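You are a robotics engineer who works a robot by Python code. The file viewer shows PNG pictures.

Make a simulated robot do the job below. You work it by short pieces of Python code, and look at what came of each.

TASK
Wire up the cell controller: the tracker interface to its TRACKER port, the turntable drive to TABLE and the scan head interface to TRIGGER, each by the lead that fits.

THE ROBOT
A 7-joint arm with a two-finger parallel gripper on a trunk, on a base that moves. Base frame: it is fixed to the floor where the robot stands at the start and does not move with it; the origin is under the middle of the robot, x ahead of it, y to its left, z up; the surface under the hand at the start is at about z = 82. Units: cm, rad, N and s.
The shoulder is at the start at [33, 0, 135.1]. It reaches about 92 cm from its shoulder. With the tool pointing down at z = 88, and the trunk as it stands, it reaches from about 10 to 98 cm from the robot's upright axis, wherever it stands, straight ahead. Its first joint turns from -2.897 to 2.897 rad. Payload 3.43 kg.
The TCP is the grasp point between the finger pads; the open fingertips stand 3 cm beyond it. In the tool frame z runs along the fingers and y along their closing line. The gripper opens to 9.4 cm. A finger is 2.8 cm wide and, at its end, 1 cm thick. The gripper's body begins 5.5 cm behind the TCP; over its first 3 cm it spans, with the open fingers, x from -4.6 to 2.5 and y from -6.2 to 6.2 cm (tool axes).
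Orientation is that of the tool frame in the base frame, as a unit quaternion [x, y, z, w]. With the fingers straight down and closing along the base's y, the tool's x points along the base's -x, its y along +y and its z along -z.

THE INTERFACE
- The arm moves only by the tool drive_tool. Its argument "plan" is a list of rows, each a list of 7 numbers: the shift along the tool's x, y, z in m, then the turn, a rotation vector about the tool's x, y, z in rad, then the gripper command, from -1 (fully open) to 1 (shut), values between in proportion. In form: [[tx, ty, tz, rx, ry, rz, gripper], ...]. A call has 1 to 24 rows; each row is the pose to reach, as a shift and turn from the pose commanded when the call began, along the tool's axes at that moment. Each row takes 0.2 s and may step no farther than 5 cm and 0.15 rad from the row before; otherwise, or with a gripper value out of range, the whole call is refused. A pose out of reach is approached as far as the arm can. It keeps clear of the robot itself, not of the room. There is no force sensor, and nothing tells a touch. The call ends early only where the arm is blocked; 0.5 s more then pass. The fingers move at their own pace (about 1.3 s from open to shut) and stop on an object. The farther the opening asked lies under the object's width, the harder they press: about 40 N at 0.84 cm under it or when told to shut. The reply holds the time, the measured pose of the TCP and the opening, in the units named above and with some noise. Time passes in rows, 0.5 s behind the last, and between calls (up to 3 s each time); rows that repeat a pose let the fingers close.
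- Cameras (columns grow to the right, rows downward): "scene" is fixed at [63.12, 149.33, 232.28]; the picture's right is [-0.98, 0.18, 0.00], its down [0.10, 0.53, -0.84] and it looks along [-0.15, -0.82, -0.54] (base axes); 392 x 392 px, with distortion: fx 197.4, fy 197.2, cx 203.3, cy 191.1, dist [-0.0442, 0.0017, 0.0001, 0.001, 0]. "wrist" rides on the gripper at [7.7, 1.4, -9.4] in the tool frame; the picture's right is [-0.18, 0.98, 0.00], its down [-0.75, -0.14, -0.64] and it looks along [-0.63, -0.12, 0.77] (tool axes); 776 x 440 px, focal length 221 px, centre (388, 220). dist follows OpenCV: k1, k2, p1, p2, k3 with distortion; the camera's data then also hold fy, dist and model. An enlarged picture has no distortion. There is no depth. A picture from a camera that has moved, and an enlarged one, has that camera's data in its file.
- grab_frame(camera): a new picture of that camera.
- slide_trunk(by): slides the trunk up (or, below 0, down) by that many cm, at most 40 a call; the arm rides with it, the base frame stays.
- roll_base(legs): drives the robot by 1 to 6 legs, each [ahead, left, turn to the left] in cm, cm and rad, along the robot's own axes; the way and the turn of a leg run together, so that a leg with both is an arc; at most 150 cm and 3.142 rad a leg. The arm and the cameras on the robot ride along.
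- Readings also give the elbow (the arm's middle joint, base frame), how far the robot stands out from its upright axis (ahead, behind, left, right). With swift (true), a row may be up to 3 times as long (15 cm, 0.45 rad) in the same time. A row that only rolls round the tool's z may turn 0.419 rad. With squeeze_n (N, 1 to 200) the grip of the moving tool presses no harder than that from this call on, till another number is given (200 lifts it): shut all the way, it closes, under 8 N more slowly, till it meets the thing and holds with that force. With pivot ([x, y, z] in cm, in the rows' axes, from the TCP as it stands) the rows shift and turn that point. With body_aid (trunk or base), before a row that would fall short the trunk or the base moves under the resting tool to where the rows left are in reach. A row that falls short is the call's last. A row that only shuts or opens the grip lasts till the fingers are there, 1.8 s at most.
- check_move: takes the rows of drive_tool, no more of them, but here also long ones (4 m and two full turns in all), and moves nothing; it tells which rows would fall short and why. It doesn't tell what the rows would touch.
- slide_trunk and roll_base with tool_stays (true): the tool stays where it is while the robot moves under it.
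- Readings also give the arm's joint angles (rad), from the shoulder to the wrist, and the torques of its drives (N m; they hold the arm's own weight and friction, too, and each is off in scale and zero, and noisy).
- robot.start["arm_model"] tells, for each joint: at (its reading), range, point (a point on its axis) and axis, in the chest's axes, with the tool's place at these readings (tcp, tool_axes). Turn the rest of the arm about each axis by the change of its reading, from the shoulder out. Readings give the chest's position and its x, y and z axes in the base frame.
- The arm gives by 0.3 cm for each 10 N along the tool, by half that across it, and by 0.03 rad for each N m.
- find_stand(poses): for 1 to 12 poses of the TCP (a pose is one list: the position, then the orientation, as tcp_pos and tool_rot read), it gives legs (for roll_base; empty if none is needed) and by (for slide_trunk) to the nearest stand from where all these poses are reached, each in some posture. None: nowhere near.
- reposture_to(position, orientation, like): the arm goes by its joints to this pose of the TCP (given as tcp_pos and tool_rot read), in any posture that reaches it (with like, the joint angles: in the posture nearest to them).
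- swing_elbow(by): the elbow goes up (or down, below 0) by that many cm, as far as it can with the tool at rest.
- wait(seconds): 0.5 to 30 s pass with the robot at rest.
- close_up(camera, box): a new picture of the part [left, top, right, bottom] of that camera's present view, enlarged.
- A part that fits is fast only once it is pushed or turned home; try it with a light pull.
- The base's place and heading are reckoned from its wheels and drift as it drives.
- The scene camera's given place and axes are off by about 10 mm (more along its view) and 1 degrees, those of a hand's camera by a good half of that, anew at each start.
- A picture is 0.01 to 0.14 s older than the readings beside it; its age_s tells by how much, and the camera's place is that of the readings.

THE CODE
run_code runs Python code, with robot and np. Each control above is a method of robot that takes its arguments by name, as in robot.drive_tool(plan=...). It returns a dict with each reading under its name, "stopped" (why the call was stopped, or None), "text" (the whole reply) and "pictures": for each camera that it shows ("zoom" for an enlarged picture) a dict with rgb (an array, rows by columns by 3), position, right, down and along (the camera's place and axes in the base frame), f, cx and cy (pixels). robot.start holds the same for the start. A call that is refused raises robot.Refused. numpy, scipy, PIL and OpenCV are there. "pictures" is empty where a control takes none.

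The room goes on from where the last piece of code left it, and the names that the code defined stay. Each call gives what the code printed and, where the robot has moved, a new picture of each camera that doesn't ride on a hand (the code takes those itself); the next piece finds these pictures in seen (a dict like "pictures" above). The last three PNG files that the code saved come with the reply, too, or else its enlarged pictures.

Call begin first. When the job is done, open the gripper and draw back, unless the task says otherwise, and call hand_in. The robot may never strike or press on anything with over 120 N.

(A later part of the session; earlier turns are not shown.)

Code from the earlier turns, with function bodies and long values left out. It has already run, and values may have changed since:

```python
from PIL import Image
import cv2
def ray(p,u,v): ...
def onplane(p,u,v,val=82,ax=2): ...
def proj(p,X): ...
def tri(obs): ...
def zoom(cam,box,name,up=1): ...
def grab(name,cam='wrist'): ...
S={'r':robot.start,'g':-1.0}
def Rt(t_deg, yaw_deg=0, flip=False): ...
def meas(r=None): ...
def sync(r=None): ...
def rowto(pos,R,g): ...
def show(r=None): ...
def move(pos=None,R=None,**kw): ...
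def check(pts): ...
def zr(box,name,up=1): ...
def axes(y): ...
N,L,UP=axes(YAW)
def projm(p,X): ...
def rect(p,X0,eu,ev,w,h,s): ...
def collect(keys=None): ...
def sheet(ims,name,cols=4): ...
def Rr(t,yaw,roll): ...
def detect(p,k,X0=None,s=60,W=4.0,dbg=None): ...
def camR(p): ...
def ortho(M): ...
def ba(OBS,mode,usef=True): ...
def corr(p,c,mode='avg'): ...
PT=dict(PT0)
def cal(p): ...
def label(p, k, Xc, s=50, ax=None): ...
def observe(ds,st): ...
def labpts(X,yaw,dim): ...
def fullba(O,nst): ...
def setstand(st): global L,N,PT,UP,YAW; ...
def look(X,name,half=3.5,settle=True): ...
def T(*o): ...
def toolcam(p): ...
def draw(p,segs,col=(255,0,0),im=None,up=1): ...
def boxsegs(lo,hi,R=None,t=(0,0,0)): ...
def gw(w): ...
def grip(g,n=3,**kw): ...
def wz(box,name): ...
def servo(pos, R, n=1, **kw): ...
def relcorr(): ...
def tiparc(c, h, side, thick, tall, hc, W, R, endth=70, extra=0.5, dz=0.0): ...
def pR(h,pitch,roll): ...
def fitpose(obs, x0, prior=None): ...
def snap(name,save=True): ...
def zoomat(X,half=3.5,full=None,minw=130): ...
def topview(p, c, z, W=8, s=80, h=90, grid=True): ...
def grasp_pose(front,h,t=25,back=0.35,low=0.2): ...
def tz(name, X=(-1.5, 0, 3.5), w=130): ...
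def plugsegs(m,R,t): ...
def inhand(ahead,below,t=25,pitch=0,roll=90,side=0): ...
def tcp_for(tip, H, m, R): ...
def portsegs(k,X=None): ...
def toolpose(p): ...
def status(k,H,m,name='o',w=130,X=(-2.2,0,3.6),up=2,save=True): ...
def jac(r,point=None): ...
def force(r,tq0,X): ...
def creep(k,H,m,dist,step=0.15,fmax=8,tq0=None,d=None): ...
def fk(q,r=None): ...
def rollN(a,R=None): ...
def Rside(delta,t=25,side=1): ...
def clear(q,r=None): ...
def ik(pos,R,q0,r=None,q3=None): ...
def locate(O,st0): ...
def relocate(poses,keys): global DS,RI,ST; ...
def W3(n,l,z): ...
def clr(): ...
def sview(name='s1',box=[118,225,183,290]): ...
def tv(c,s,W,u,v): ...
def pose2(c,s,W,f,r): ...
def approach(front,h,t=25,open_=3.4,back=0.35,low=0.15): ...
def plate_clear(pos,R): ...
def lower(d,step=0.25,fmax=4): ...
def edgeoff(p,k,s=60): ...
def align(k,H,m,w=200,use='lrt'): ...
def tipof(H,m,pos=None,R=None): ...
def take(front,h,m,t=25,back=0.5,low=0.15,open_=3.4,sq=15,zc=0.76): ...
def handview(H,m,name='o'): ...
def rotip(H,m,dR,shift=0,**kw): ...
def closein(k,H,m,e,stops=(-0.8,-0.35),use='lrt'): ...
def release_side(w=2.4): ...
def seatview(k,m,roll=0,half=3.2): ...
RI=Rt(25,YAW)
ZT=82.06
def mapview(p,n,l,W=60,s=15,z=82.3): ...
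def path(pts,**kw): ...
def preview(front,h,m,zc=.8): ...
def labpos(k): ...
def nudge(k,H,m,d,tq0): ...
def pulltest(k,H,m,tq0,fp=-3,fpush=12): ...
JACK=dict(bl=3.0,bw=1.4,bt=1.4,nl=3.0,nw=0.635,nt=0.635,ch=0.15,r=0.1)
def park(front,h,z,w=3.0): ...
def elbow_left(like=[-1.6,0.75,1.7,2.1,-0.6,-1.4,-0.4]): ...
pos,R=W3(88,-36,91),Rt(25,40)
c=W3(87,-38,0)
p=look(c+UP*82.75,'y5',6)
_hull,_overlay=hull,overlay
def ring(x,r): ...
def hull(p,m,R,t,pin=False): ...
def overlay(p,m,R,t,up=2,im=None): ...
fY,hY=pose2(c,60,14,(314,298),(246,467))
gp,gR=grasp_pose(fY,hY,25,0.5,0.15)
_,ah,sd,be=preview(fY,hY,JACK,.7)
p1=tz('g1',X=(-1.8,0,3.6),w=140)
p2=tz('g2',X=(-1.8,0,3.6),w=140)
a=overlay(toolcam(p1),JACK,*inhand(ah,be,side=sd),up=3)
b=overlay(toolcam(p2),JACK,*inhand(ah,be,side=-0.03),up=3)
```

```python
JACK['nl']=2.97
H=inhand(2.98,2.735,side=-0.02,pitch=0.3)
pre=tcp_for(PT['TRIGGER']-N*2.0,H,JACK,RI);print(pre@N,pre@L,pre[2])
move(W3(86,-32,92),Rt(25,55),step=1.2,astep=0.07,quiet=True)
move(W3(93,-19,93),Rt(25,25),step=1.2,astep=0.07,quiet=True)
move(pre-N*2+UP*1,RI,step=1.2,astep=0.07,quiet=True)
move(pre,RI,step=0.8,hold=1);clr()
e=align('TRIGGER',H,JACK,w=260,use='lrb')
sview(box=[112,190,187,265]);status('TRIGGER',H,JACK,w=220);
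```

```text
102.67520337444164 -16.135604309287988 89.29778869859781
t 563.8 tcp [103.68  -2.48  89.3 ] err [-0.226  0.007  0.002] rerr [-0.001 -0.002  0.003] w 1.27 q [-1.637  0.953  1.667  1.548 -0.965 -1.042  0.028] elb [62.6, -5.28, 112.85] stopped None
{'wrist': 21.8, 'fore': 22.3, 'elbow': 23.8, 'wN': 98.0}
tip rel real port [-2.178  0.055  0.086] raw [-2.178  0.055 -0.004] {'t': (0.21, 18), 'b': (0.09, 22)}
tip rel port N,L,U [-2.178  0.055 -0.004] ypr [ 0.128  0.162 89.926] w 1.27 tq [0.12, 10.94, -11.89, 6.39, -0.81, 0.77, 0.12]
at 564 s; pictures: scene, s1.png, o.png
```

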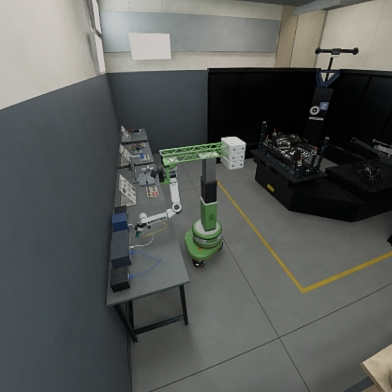

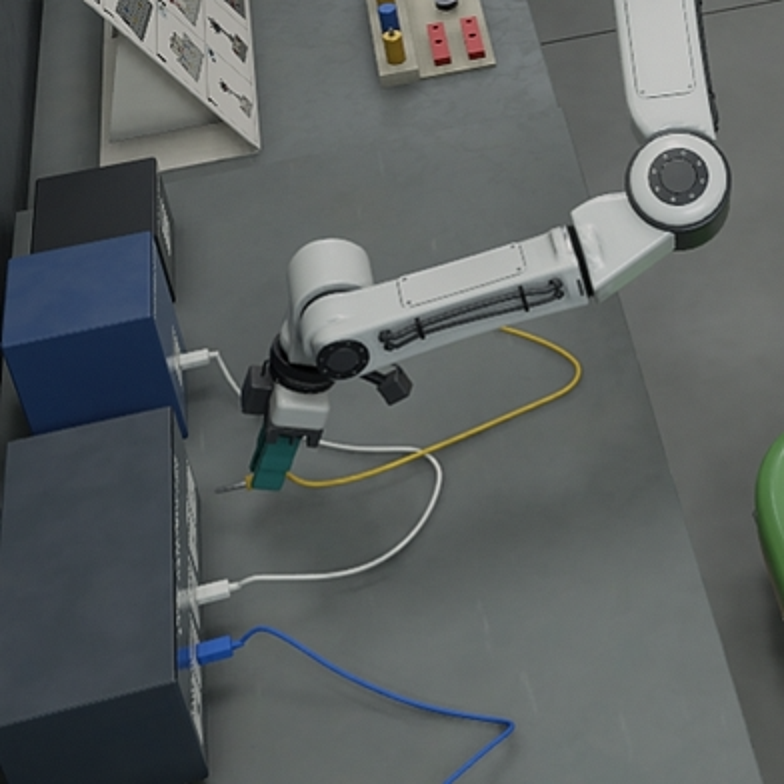

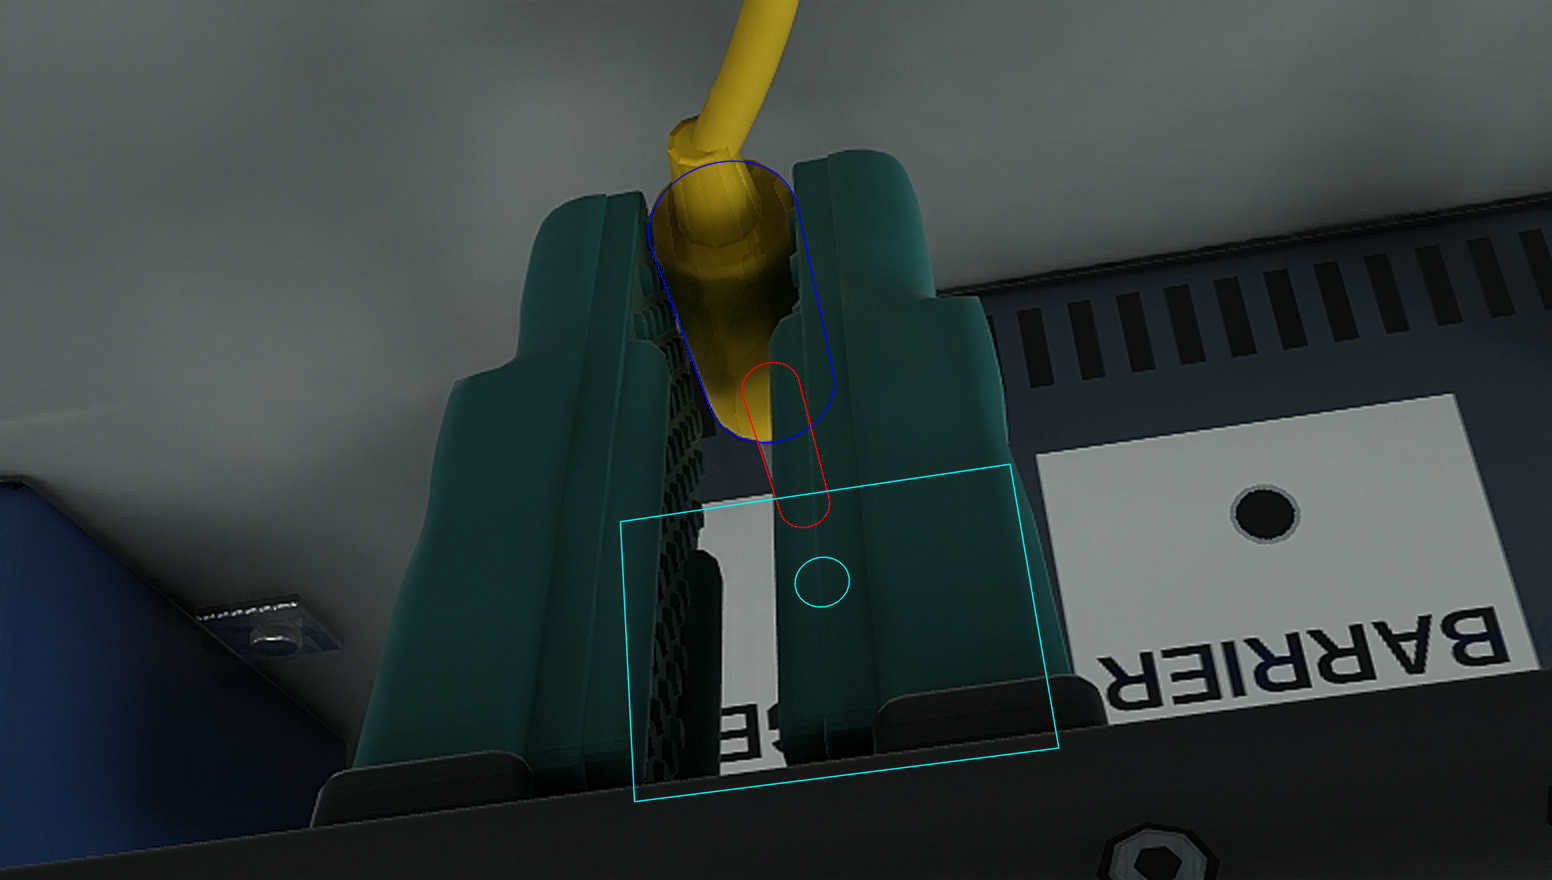

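```python
def align2(k,H,m,ref,w=260):
    p=tz('_s',X=(-2.2,0,3.6),w=w);t,R=toolpose(p)
    d=tipof(H,m,t,R)-PT[k];o=detect(p,ref,W=2.0,s=100)
    c=o[1][0];e=np.array([d@N,d@L+c[0],d[2]+c[1]]);print('tip rel real port',e,'raw',np.array([d@N,d@L,d[2]]),np.round(o[1][1:],2));return e
e=align2('TRIGGER',H,JACK,'BARRIER')
for n in(-0.9,-0.4):
    move(S['pos']+N*(n-e[0])-L*e[1]*.9-UP*e[2]*.9,step=0.3,hold=1,quiet=True);e=align2('TRIGGER',H,JACK,'BARRIER')
r=move(S['pos']+N*0.12-L*e[1]*.8-UP*e[2]*.8,quiet=True);tq0=np.array(r['joint torques']);e=align2('TRIGGER',H,JACK,'BARRIER')
def nudge2(k,H,m,d,tq0,ref):
    r=move(S['pos']+N*d[0]+L*d[1]+UP*d[2],quiet=True);t,R=meas();F=force(r,tq0,tipof(H,m,t,R))
    print(d,'F',np.round(F,1),end=' ');e=ref();return F,e
ref=lambda:align2('TRIGGER',H,JACK,'BARRIER')
for i in range(10):
    F,e=nudge2('TRIGGER',H,JACK,(0.13,0,0),tq0,ref)
    if F[0]>5 or np.linalg.norm(F)>7: break
status('TRIGGER',H,JACK,w=200);
```

```text
tip rel real port [-2.178  0.011  0.077] raw [-2.178  0.055 -0.004] [0.96 0.77 0.76]
tip rel real port [-0.748  0.058  0.019] raw [-0.748  0.11   0.02 ] [0.95 0.78 0.75]
tip rel real port [-0.404 -0.01   0.009] raw [-0.404  0.053  0.044] [0.95 0.78 0.75]
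tip rel real port [-0.281 -0.064 -0.048] raw [-0.281 -0.021 -0.067] [0.95 0.77 0.76]
(0.13, 0, 0) F [-0.8  0.2  0.5] tip rel real port [-0.111 -0.094 -0.032] raw [-0.111 -0.054 -0.062] [0.95 0.76 0.74]
(0.13, 0, 0) F [-0.6  0.2  0.2] tip rel real port [ 0.033 -0.003 -0.079] raw [ 0.033  0.029 -0.108] [0.95 0.76 0.76]
(0.13, 0, 0) F [-0.5  0.2  0.4] tip rel real port [ 0.046 -0.049 -0.068] raw [ 0.046  0.017 -0.234] [0.96 0.77 0.76]
(0.13, 0, 0) F [ 3.4  0.8 -0.5] tip rel real port [ 0.152 -0.026 -0.113] raw [ 0.152  0.056 -0.209] [0.95 0.76 0.75]
(0.13, 0, 0) F [ 0.2  1.  -1.4] tip rel real port [ 0.35  -0.033  0.023] raw [ 0.35  -0.041  0.023] [0.96 0.77 0.76]
(0.13, 0, 0) F [ 0.2  0.4 -1.3] tip rel real port [ 0.486 -0.028 -0.015] raw [ 0.486  0.005 -0.052] [0.94 0.77 0.75]
(0.13, 0, 0) F [ 0.3 -0.7 -1.1] tip rel real port [ 0.6   -0.069  0.045] raw [ 0.6   -0.074  0.024] [0.95 0.77 0.75]
(0.13, 0, 0) F [ 0.5 -0.7 -0.7] tip rel real port [ 0.791 -0.053  0.002] raw [0.791 0.047 0.02 ] [0.95 0.77 0.75]
(0.13, 0, 0) F [ 1.3 -0.2 -1.6] tip rel real port [ 0.869 -0.037 -0.029] raw [ 0.869 -0.006 -0.081] [0.95 0.76 0.75]
(0.13, 0, 0) F [ 1.5 -0.3 -1.5] tip rel real port [ 1.004 -0.03  -0.099] raw [ 1.004  0.004 -0.112] [0.94 0.77 0.74]
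tip rel port N,L,U [ 1.004  0.004 -0.112] ypr [ 0.059  0.337 89.978] w 1.27 tq [1.03, 10.7, -11.17, 6.14, -0.82, 0.84, 0.2]
at 572 s; pictures: scene, o.png
```

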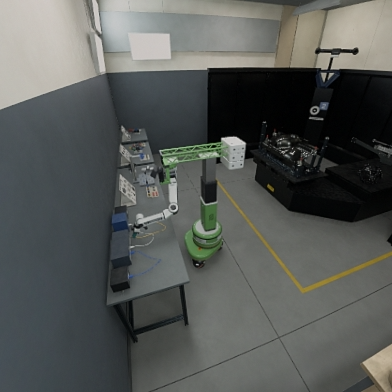

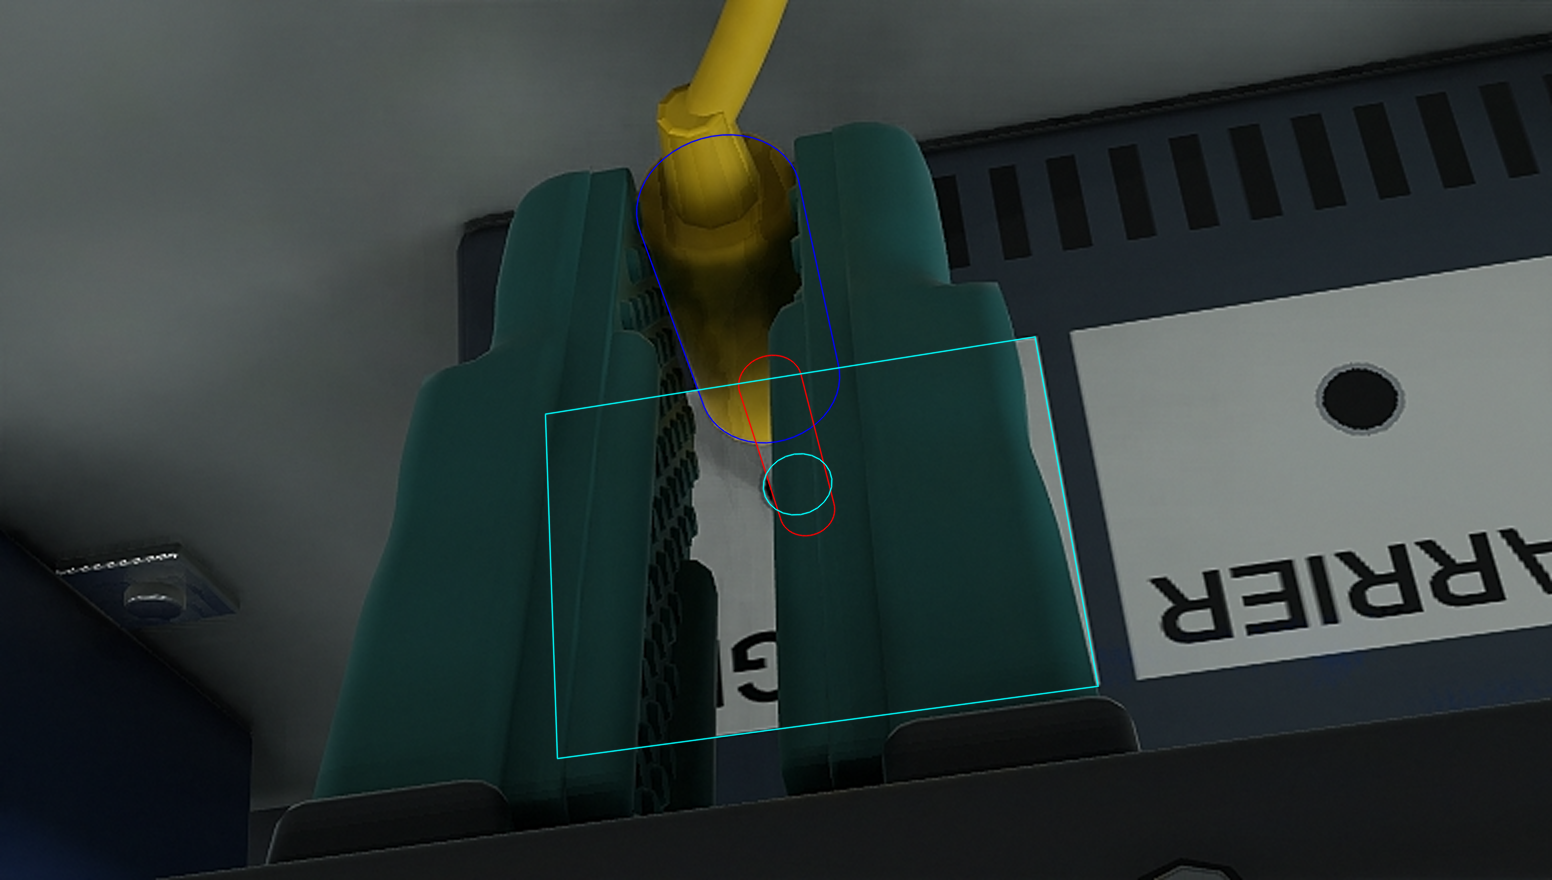

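```python
def ref():
    t,R=meas();d=tipof(H,JACK,t,R)-PT[KK];e=np.array([d@N,d@L,d[2]]);print('tip',e);return e
KK='TRIGGER'
def pushhome(tq0,fmax=22,n=26):
    F=np.zeros(3)
    for i in range(n):
        lat=np.clip(-(F[1:]-np.array([0.0,-0.15])*F[0])*0.012,-.05,.05)
        F,e=nudge2(KK,H,JACK,(0.2 if F[0]<6 else 0.12,round(lat[0],3),round(lat[1],3)),tq0,ref)
        if F[0]>fmax or np.linalg.norm(F)>fmax+6: break
    return F,e
pushhome(tq0)
status('TRIGGER',H,JACK,w=200);
```

```text
(0.2, np.float64(-0.0), np.float64(-0.0)) F [ 3.5 -1.  -1.5] tip [0.971 0.029 0.   ]
(0.2, np.float64(0.012), np.float64(0.012)) F [ 4.9 -0.4 -2.5] tip [ 1.299 -0.125 -0.165]
(0.2, np.float64(0.005), np.float64(0.021)) F [ 4.5 -1.  -2. ] tip [ 1.334 -0.089 -0.085]
(0.2, np.float64(0.012), np.float64(0.016)) F [ 5.1 -0.9 -1.7] tip [ 1.614  0.045 -0.165]
(0.2, np.float64(0.011), np.float64(0.011)) F [ 7.2 -0.2  0.1] tip [ 1.792 -0.05   0.042]
(0.12, np.float64(0.002), np.float64(-0.014)) F [10.3  0.2 -3.2] tip [ 1.838 -0.046  0.031]
(0.12, np.float64(-0.003), np.float64(0.02)) F [11.   0.2 -0.5] tip [ 1.846 -0.018 -0.123]
(0.12, np.float64(-0.002), np.float64(-0.014)) F [13.   0.3 -0.2] tip [ 1.903 -0.056 -0.218]
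(0.12, np.float64(-0.004), np.float64(-0.02)) F [10.9  0.3 -0.7] tip [ 2.078 -0.008 -0.113]
(0.12, np.float64(-0.004), np.float64(-0.012)) F [12.9 -0.2 -2.7] tip [ 2.336 -0.042 -0.053]
(0.12, np.float64(0.002), np.float64(0.009)) F [12.3 -0.1 -2.4] tip [ 2.399  0.02  -0.125]
(0.12, np.float64(0.001), np.float64(0.007)) F [11.8  0.1 -2.1] tip [ 2.44   0.024 -0.125]
(0.12, np.float64(-0.001), np.float64(0.004)) F [12.  -0.  -2.5] tip [ 2.469 -0.06  -0.135]
(0.12, np.float64(0.0), np.float64(0.008)) F [12.7  0.4 -2.8] tip [ 2.747 -0.016 -0.065]
(0.12, np.float64(-0.005), np.float64(0.01)) F [12.1  0.6 -2.2] tip [ 2.905 -0.118 -0.145]
(0.12, np.float64(-0.008), np.float64(0.005)) F [11.5  0.4 -0.7] tip [ 2.915 -0.13  -0.145]
(0.12, np.float64(-0.004), np.float64(-0.012)) F [17.   1.3 -3.4] tip [ 3.013 -0.022 -0.046]
(0.12, np.float64(-0.016), np.float64(0.01)) F [16.4  1.7  0.1] tip [ 3.009 -0.03  -0.058]
(0.12, np.float64(-0.02), np.float64(-0.03)) F [23.8  1.9 -3.9] tip [ 3.006 -0.022 -0.083]
tip rel port N,L,U [ 2.991  0.009 -0.125] ypr [-0.057  1.622 90.052] w 1.27 tq [6.64, 13.07, -17.2, 7.01, -0.6, 5.24, 0.11]
at 582 s; pictures: scene, o.png
```

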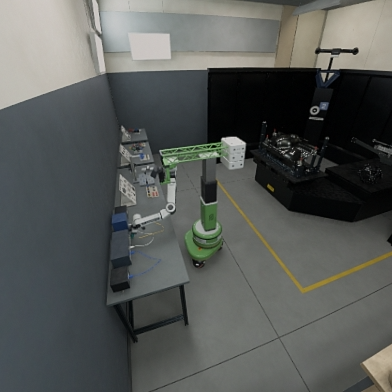

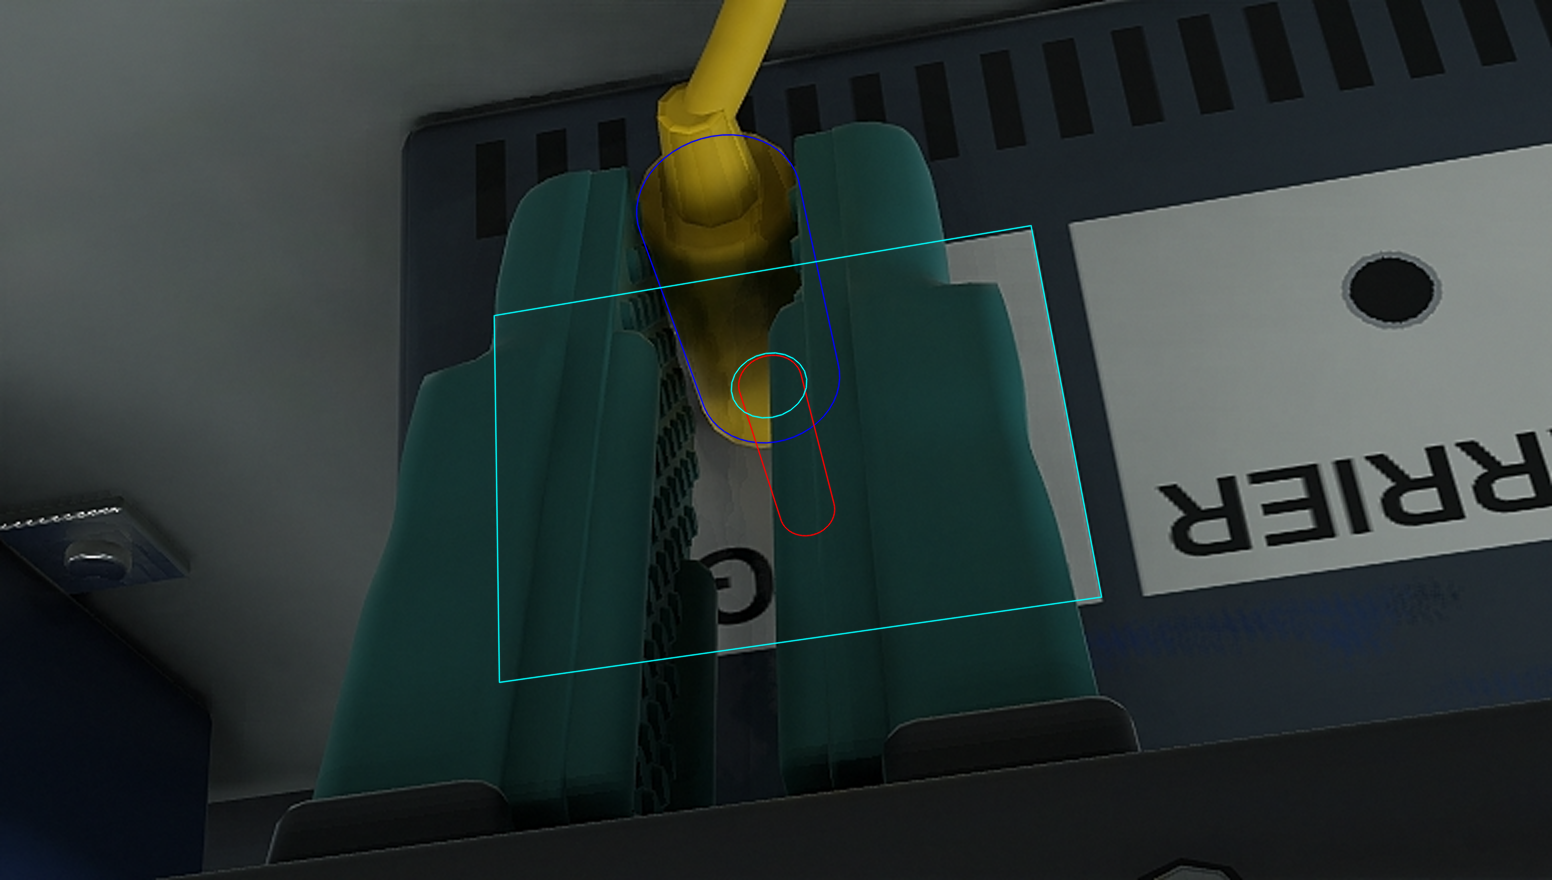

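```python
pulltest('TRIGGER',H,JACK,tq0,fp=-3.5)
def release_top():
    grip(gw(3.0),n=2,quiet=True)
    zt=S['R'].apply([0,0,1])
    move(S['pos']-zt*1.0-N*0.2,step=0.3,quiet=True)
    move(S['pos']-zt*3.0,step=0.6,hold=1)
release_top()
Image.fromarray(tz('g1',w=260)['rgb']).save('o.png')
move(S['pos']-N*3+UP*3,step=1.5,quiet=True)
move(W3(93,-40,93),Rt(25,35),step=2,astep=0.1,hold=1);clr()
c=W3(89,-42,0);p=look(c+UP*82.75,'y5',6)
Image.fromarray(topview(p,c,ZT+.7,14,60)).save('o2.png');sview(box=[112,190,187,265]);
```

```text
(-0.3, 0, 0) depth 3.02 F [13.2  0.8 -0.8] label [ 3.559 -0.073]
(-0.3, 0, 0) depth 3.02 F [5.3 0.5 1.5] label [ 3.561 -0.075]
(-0.08, 0, 0) depth 3.02 F [ 0.8 -0.8  2.2] label [ 3.564 -0.084]
(-0.08, 0, 0) depth 3.01 F [ 1.5 -1.8  2.3] label [ 3.566 -0.095]
(-0.08, 0, 0) depth 3.01 F [-0.1 -1.6  0.8] label [ 3.566 -0.096]
(-0.08, 0, 0) depth 3.01 F [-4.  -2.1  1.5] label [ 3.571 -0.096]
(0.2, 0, 0) depth 3.01 F [ 3.  -2.4 -1.3] label [ 3.576 -0.1  ]
(0.2, 0, 0) depth 3.01 F [ 7.3 -1.6 -1.3] label [ 3.571 -0.102]
(0.2, 0, 0) depth 3.01 F [11.7 -1.4  0.2] label [ 3.572 -0.112]
(0.2, 0, 0) depth 3.03 F [19.7 -0.6 -2.5] label [ 3.565 -0.128]
(-0.35, 0, 0) depth 3.02 F [ 8.8 -2.5  1.4] label [ 3.579 -0.13 ]
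t 589.7 tcp [106.99  -2.26  92.9 ] err [-0.181 -0.142  0.04 ] rerr [-0.     0.005 -0.002] w 2.95 q [-1.529  1.     1.578  1.524 -0.997 -1.107 -0.01 ] elb [65.7, -3.75, 114.45] stopped None
t 593.8 tcp [ 97.66 -27.14  92.94] err [ 0.206  0.277 -0.06 ] rerr [ 0.003  0.    -0.005] w 2.95 q [-1.623  0.689  1.909  2.286 -0.291 -1.719 -1.033] elb [63.92, -12.63, 105.2] stopped None
{'wrist': 24.6, 'fore': 19.5, 'elbow': 16.3, 'wN': 94.3}
at 594 s; pictures: scene, y5.png, o2.png, s1.png
```

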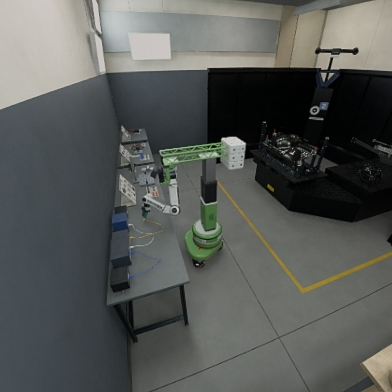

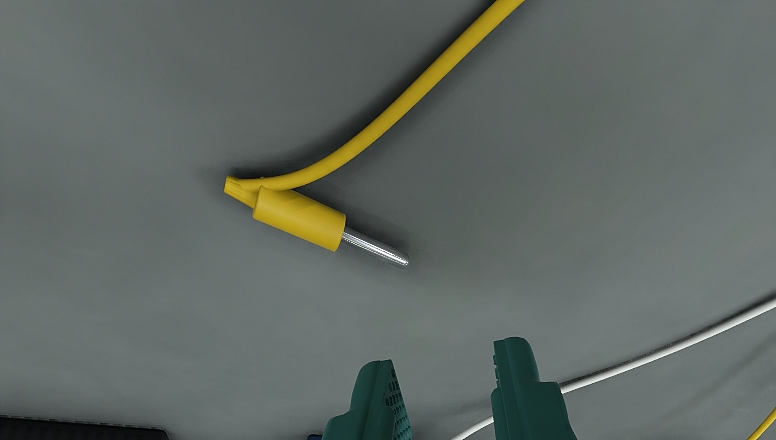

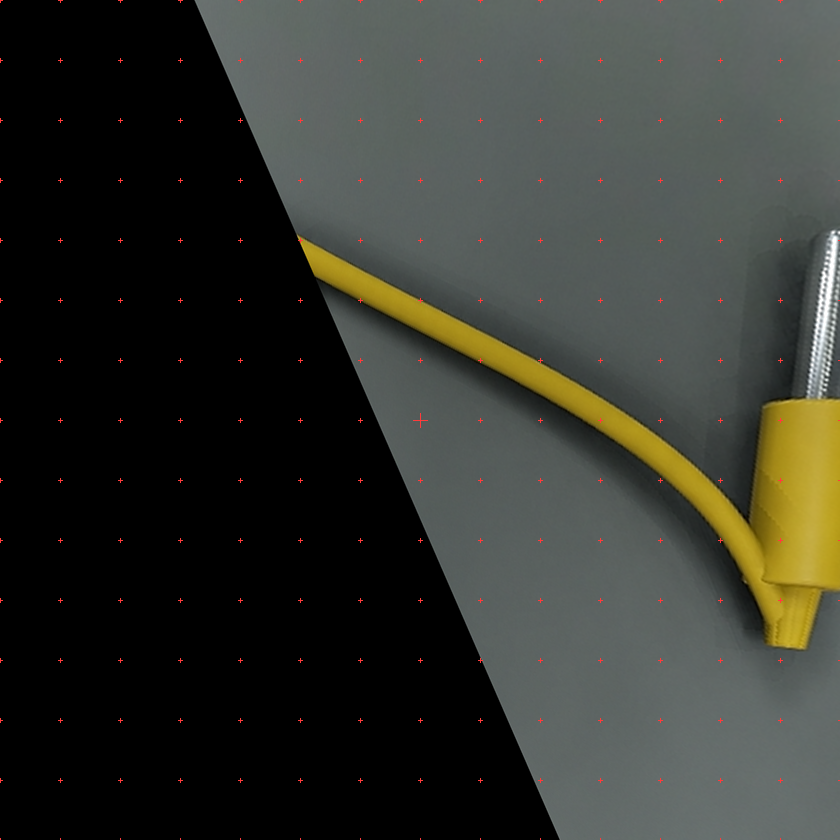

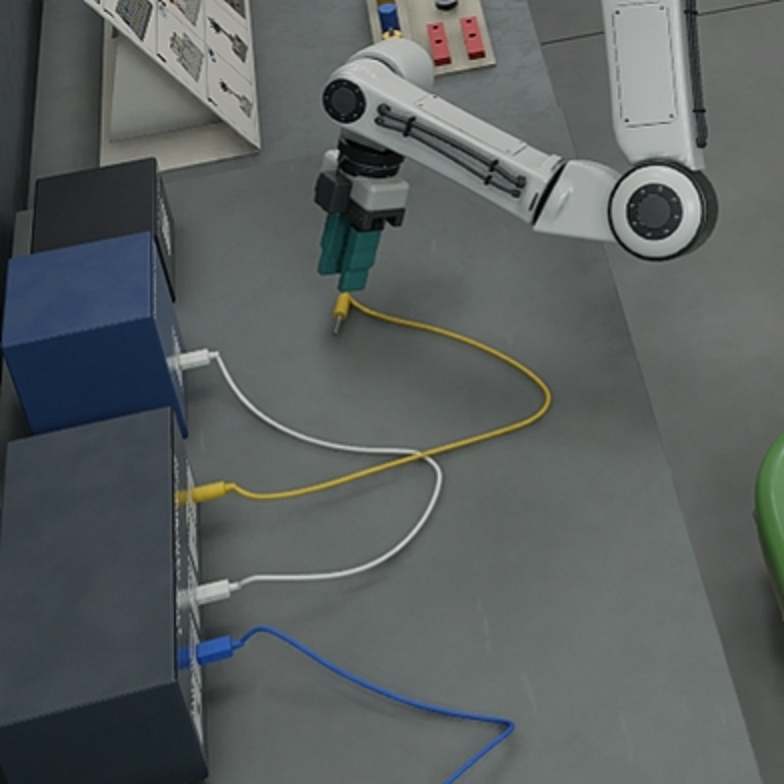

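```python
fY,hY=pose2(c,60,14,(808,402),(790,584));n_,l_,_=axes(hY)
piv=np.r_[fY,0]-n_*2.3
def armpose(h):
    n,l,_=axes(h);return grasp_pose(piv+n*(2.3+3.9),h,15,0.0,0.25)
grip(gw(2.4),n=0,quiet=True)
wp=[armpose(h) for h in np.linspace(hY,5,9)]
check([(wp[0][0]+UP*4,wp[0][1])]+wp)
move(wp[0][0]+UP*4,wp[0][1],step=2,astep=0.1,hold=1,quiet=True)
move(wp[0][0]+UP*1.2,step=1,hold=1);clr()
Image.fromarray(tz('g1',X=(0,0,4),w=260)['rgb']).save('o.png')
```

```text
front [100.219 -29.626] heading 84.4 len 3.05
every row is in reach
t 599.6 tcp [100.42 -27.87  86.73] err [ 0.027 -0.007 -0.04 ] rerr [ 0.001 -0.002 -0.001] w 2.35 q [-1.401  0.405  1.606  1.953 -0.15  -1.929 -1.604] elb [69.01, -21.34, 100.52] stopped None
{'wrist': 19.7, 'fore': 14.3, 'elbow': 11.5, 'wN': 101.3}
at 600 s; pictures: scene, o.png
```

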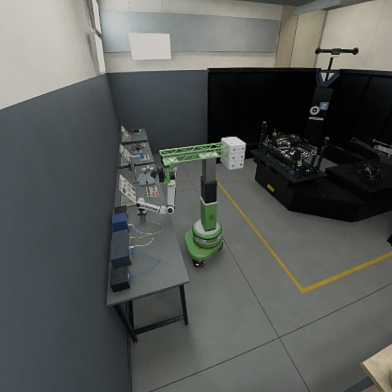

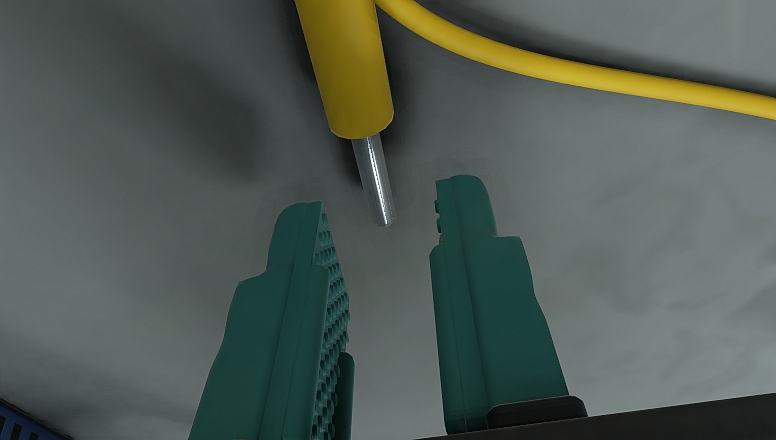

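```python
move(wp[0][0],step=0.4,hold=1,quiet=True)
grip(gw(1.3),n=1,quiet=True)
path(wp[1:],step=0.4,astep=0.07,hold=1);clr()
a=tz('g1',X=(0,0,4),w=260)['rgb']
grip(gw(3.0),n=1,quiet=True)
move(S['pos']+UP*5,step=1,quiet=True)
move(W3(99,-46,92),Rt(20,10),step=2,hold=1)
c=W3(97,-45,0);p=look(c+UP*82.75,'y5',6)
Image.fromarray(a).save('o.png');Image.fromarray(topview(p,c,ZT+.7,14,60)).save('o2.png')
```

```text
t 607.1 tcp [104.1  -31.6   85.77] err [ 0.052 -0.04   0.2  ] rerr [0.    0.001 0.004] w 1.27 q [-1.271  0.756  1.801  1.869 -0.579 -1.426 -0.637] elb [72.3, -11.44, 106.85] stopped None
{'wrist': 18.9, 'fore': 18.5, 'elbow': 18.0, 'wN': 104.1}
t 610.3 tcp [104.1  -32.38  91.85] err [-0.091  0.195 -0.15 ] rerr [-0.001  0.004  0.   ] w 3.0 q [-1.257  0.775  1.731  2.051 -0.543 -1.56  -0.784] elb [73.05, -11.27, 107.88] stopped None
at 611 s; pictures: scene, y5.png, o.png, o2.png
```

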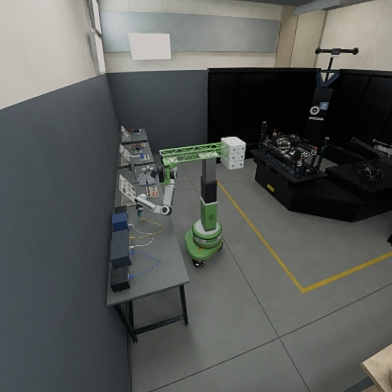

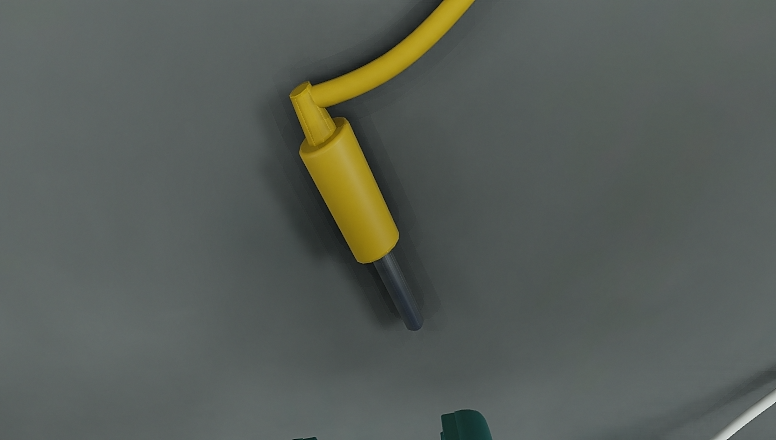

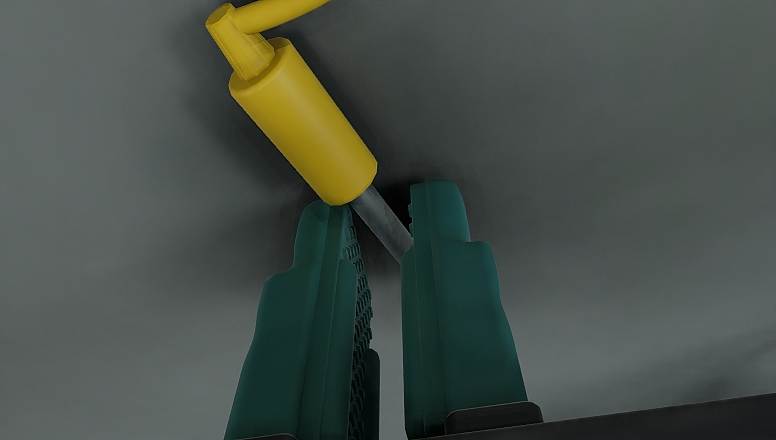

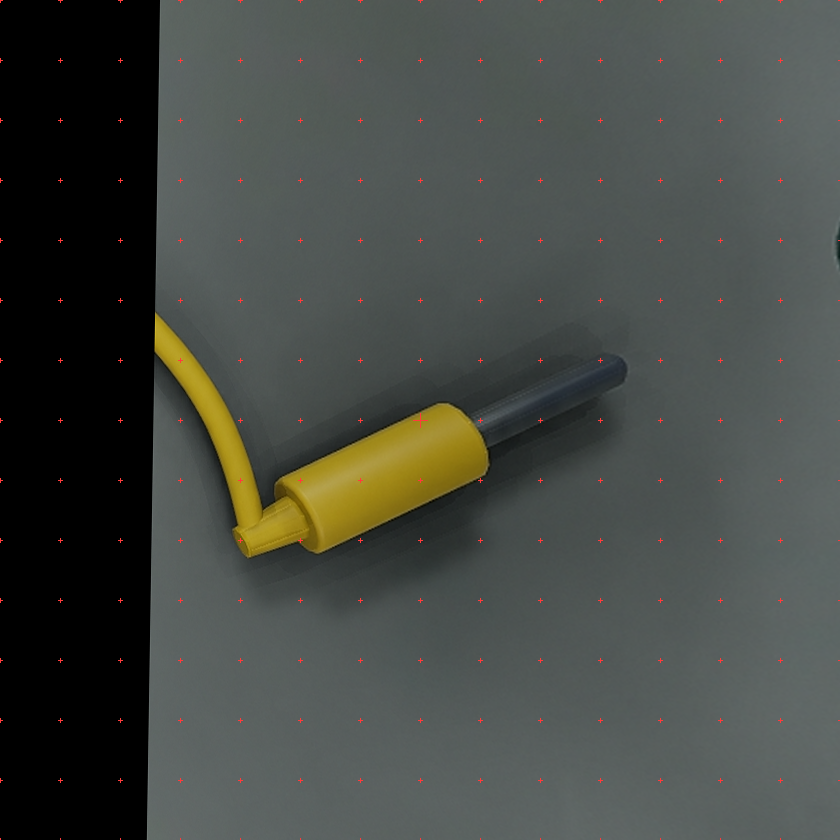

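```python
fY,hY=pose2(c,60,14,(466,440),(297,517))
approach(fY,hY,open_=2.6,back=0.38,low=0.1);clr()
_,ah,sd,be=preview(fY,hY,JACK,.7);p1=tz('g1',X=(-1.8,0,3.6),w=140)
a=overlay(toolcam(p1),JACK,*inhand(ah,be,side=sd),up=3);Image.fromarray(a[:1100,700:1650]).save('o.png')
```

```text
front [102.844 -32.18 ] heading 24.5 len 3.1
t 614.6 tcp [100.11 -33.37  85.36] err [-0.08   0.02  -0.111] rerr [-0.001  0.005 -0.   ] w 2.58 q [-1.424  0.686  2.012  2.073 -0.234 -1.503 -1.075] elb [68.35, -13.06, 105.2] stopped None
{'wrist': 16.9, 'fore': 16.5, 'elbow': 15.9, 'wN': 97.3}
2.944404938851194 -0.07160941941394161 2.546262067263342
at 615 s; pictures: scene, o.png
```

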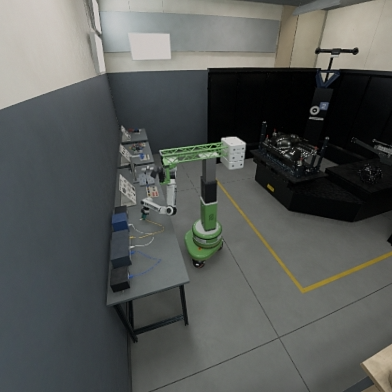

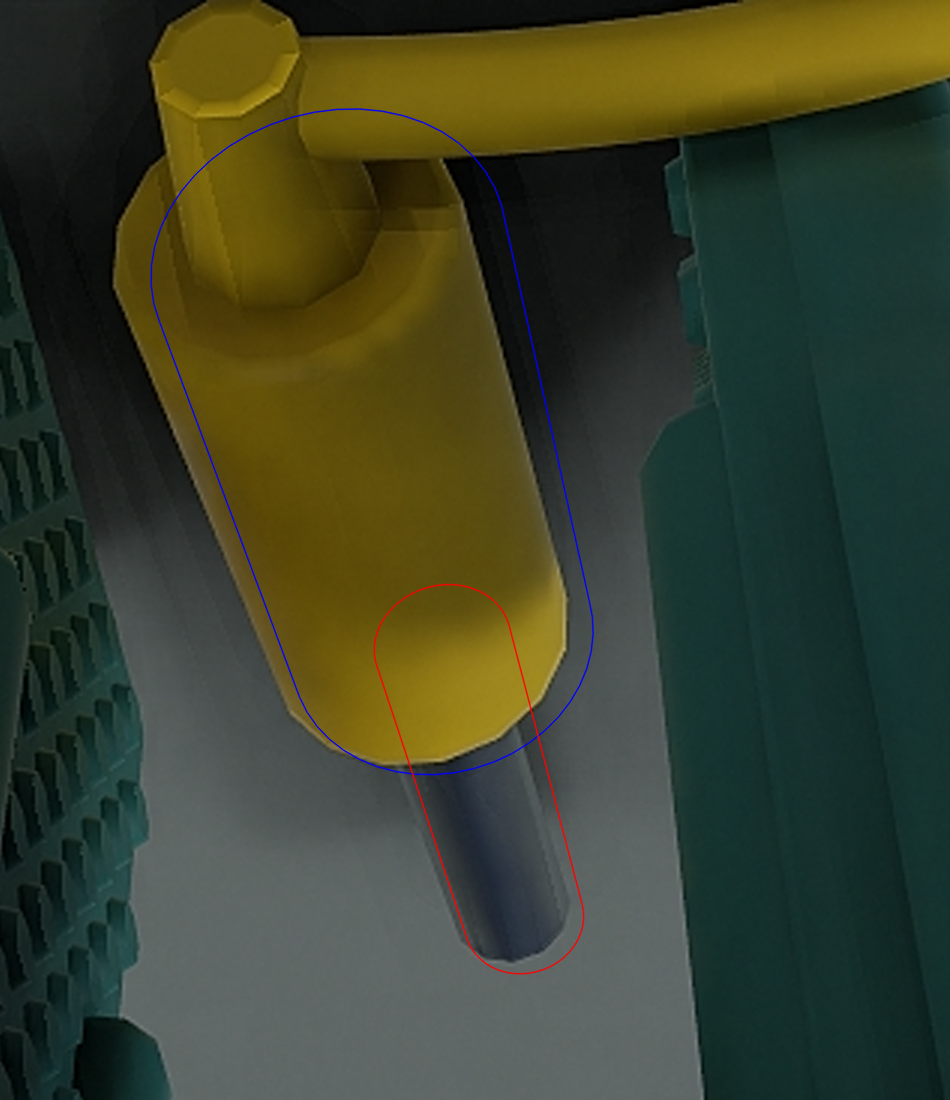

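```python
print(meas())
p=tz('g1b',X=(-1.8,0,3.6),w=140)
```

```text
(array([100.11, -33.37,  85.36]), Rotation.from_matrix(array([[-0.827, -0.414,  0.38 ],
                            [-0.376,  0.91 ,  0.174],
                            [-0.418,  0.001, -0.908]])))
at 615 s; pictures: 1156_zoom.png
```

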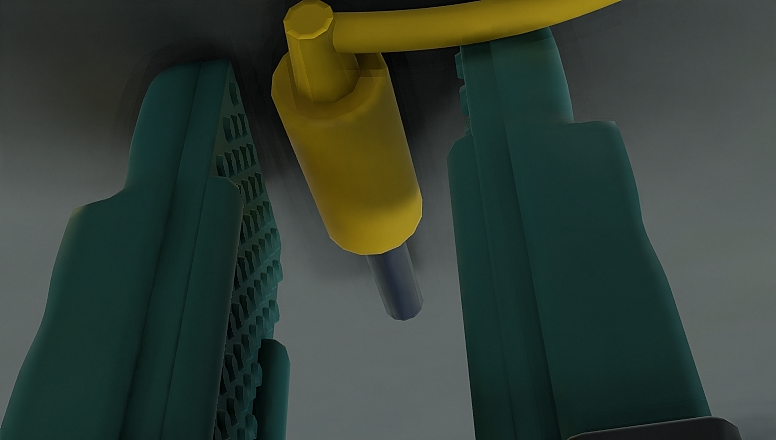

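```python
move(S['pos']-axes(hY)[1]*0.1,quiet=True)
r=grip(1.0,n=4,squeeze_n=30)
print(r['width'])
r=move(S['pos']+UP*3,step=0.5,hold=1)
p2=tz('g2',X=(-1.8,0,3.6),w=140)
H=inhand(2.9,2.6,side=-0.02,pitch=0.3)
im=overlay(toolcam(p2),JACK,*H,up=3);Image.fromarray(im[:1200,650:1750]).save('o.png')
```

```text
t 617.1 tcp [100.21 -33.47  85.4 ] err [-0.021  0.011 -0.071] rerr [-0.     0.005 -0.002] w 1.25 q [-1.421  0.684  2.009  2.075 -0.232 -1.506 -1.075] elb [68.56, -13.66, 104.84] stopped None
1.25
t 618.7 tcp [100.43 -33.44  88.51] err [0.199 0.041 0.039] rerr [-0.     0.005 -0.004] w 1.25 q [-1.4    0.688  1.948  2.14  -0.265 -1.588 -1.059] elb [68.93, -13.34, 105.02] stopped None
at 619 s; pictures: scene, o.png
```

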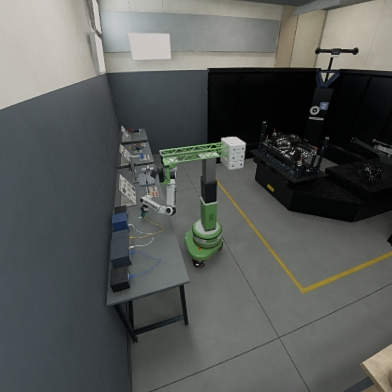

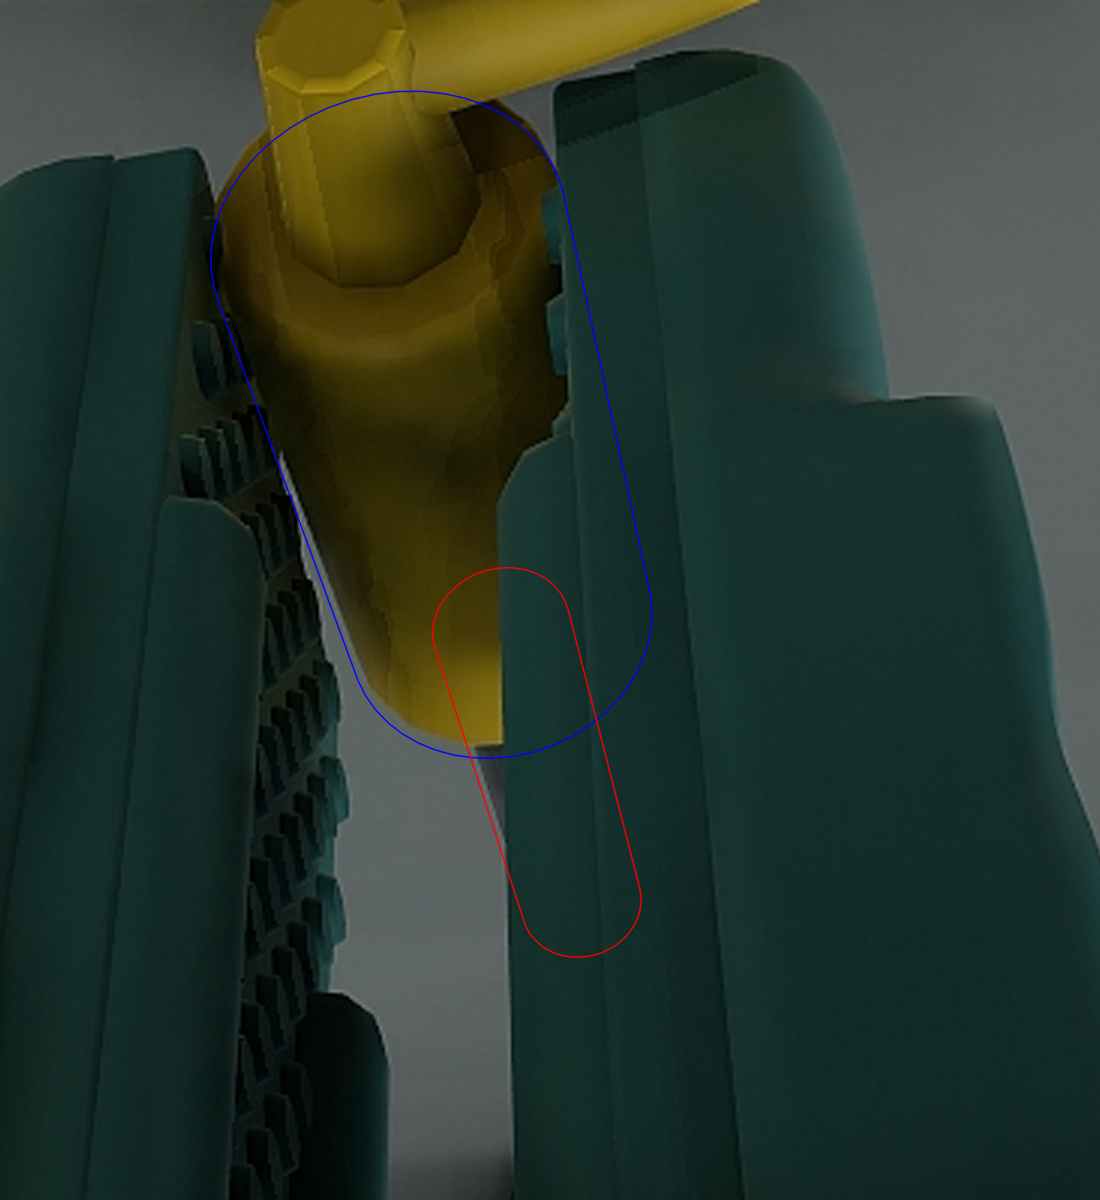

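```python
H=inhand(2.85,2.6,side=-0.02,pitch=0.3)
r=move(S['pos']+UP*3.5,step=0.7,hold=1)
KK='SYNC'
pre=tcp_for(PT['SYNC']-N*2,H,JACK,RI)
print(pre, pre@N, pre@L, S['pos']@N,S['pos']@L, RI.as_quat())
print({k:(round(v@N,1),round(v@L,1),round(v[2],1)) for k,v in PT.items()})
p=robot.grab_frame(camera='wrist')['pictures']['wrist']
Image.fromarray(p['rgb'][::-1,::-1]).resize((1552,880),Image.BICUBIC).save('w.png')
sview(box=[112,190,187,265])
```

```text
t 620.1 tcp [100.07 -33.48  92.  ] err [-0.231 -0.014  0.016] rerr [-0.     0.004 -0.003] w 1.25 q [-1.382  0.695  1.88   2.22  -0.305 -1.682 -1.047] elb [69.55, -12.75, 105.68] stopped None
[111.66  -44.908  89.135] 104.78143558415424 -59.208508981022156 94.94524011090459 -46.36563497391138 [-0.064  0.974  0.014  0.216]
{'DATA': (np.float64(112.6), np.float64(28.9), np.float64(86.6)), 'OFFICE': (np.float64(110.6), np.float64(9.8), np.float64(86.6)), 'TRACKER': (np.float64(110.6), np.float64(3.8), np.float64(86.6)), 'TABLE': (np.float64(110.6), np.float64(-3.2), np.float64(86.6)), 'BARRIER': (np.float64(110.6), np.float64(-10.2), np.float64(86.5)), 'TRIGGER': (np.float64(110.6), np.float64(-16.2), np.float64(86.5)), 'ENC': (np.float64(111.6), np.float64(-36.2), np.float64(86.5)), 'SYNC': (np.float64(112.6), np.float64(-59.2), np.float64(86.5))}
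at 620 s; pictures: scene, w.png, s1.png
```

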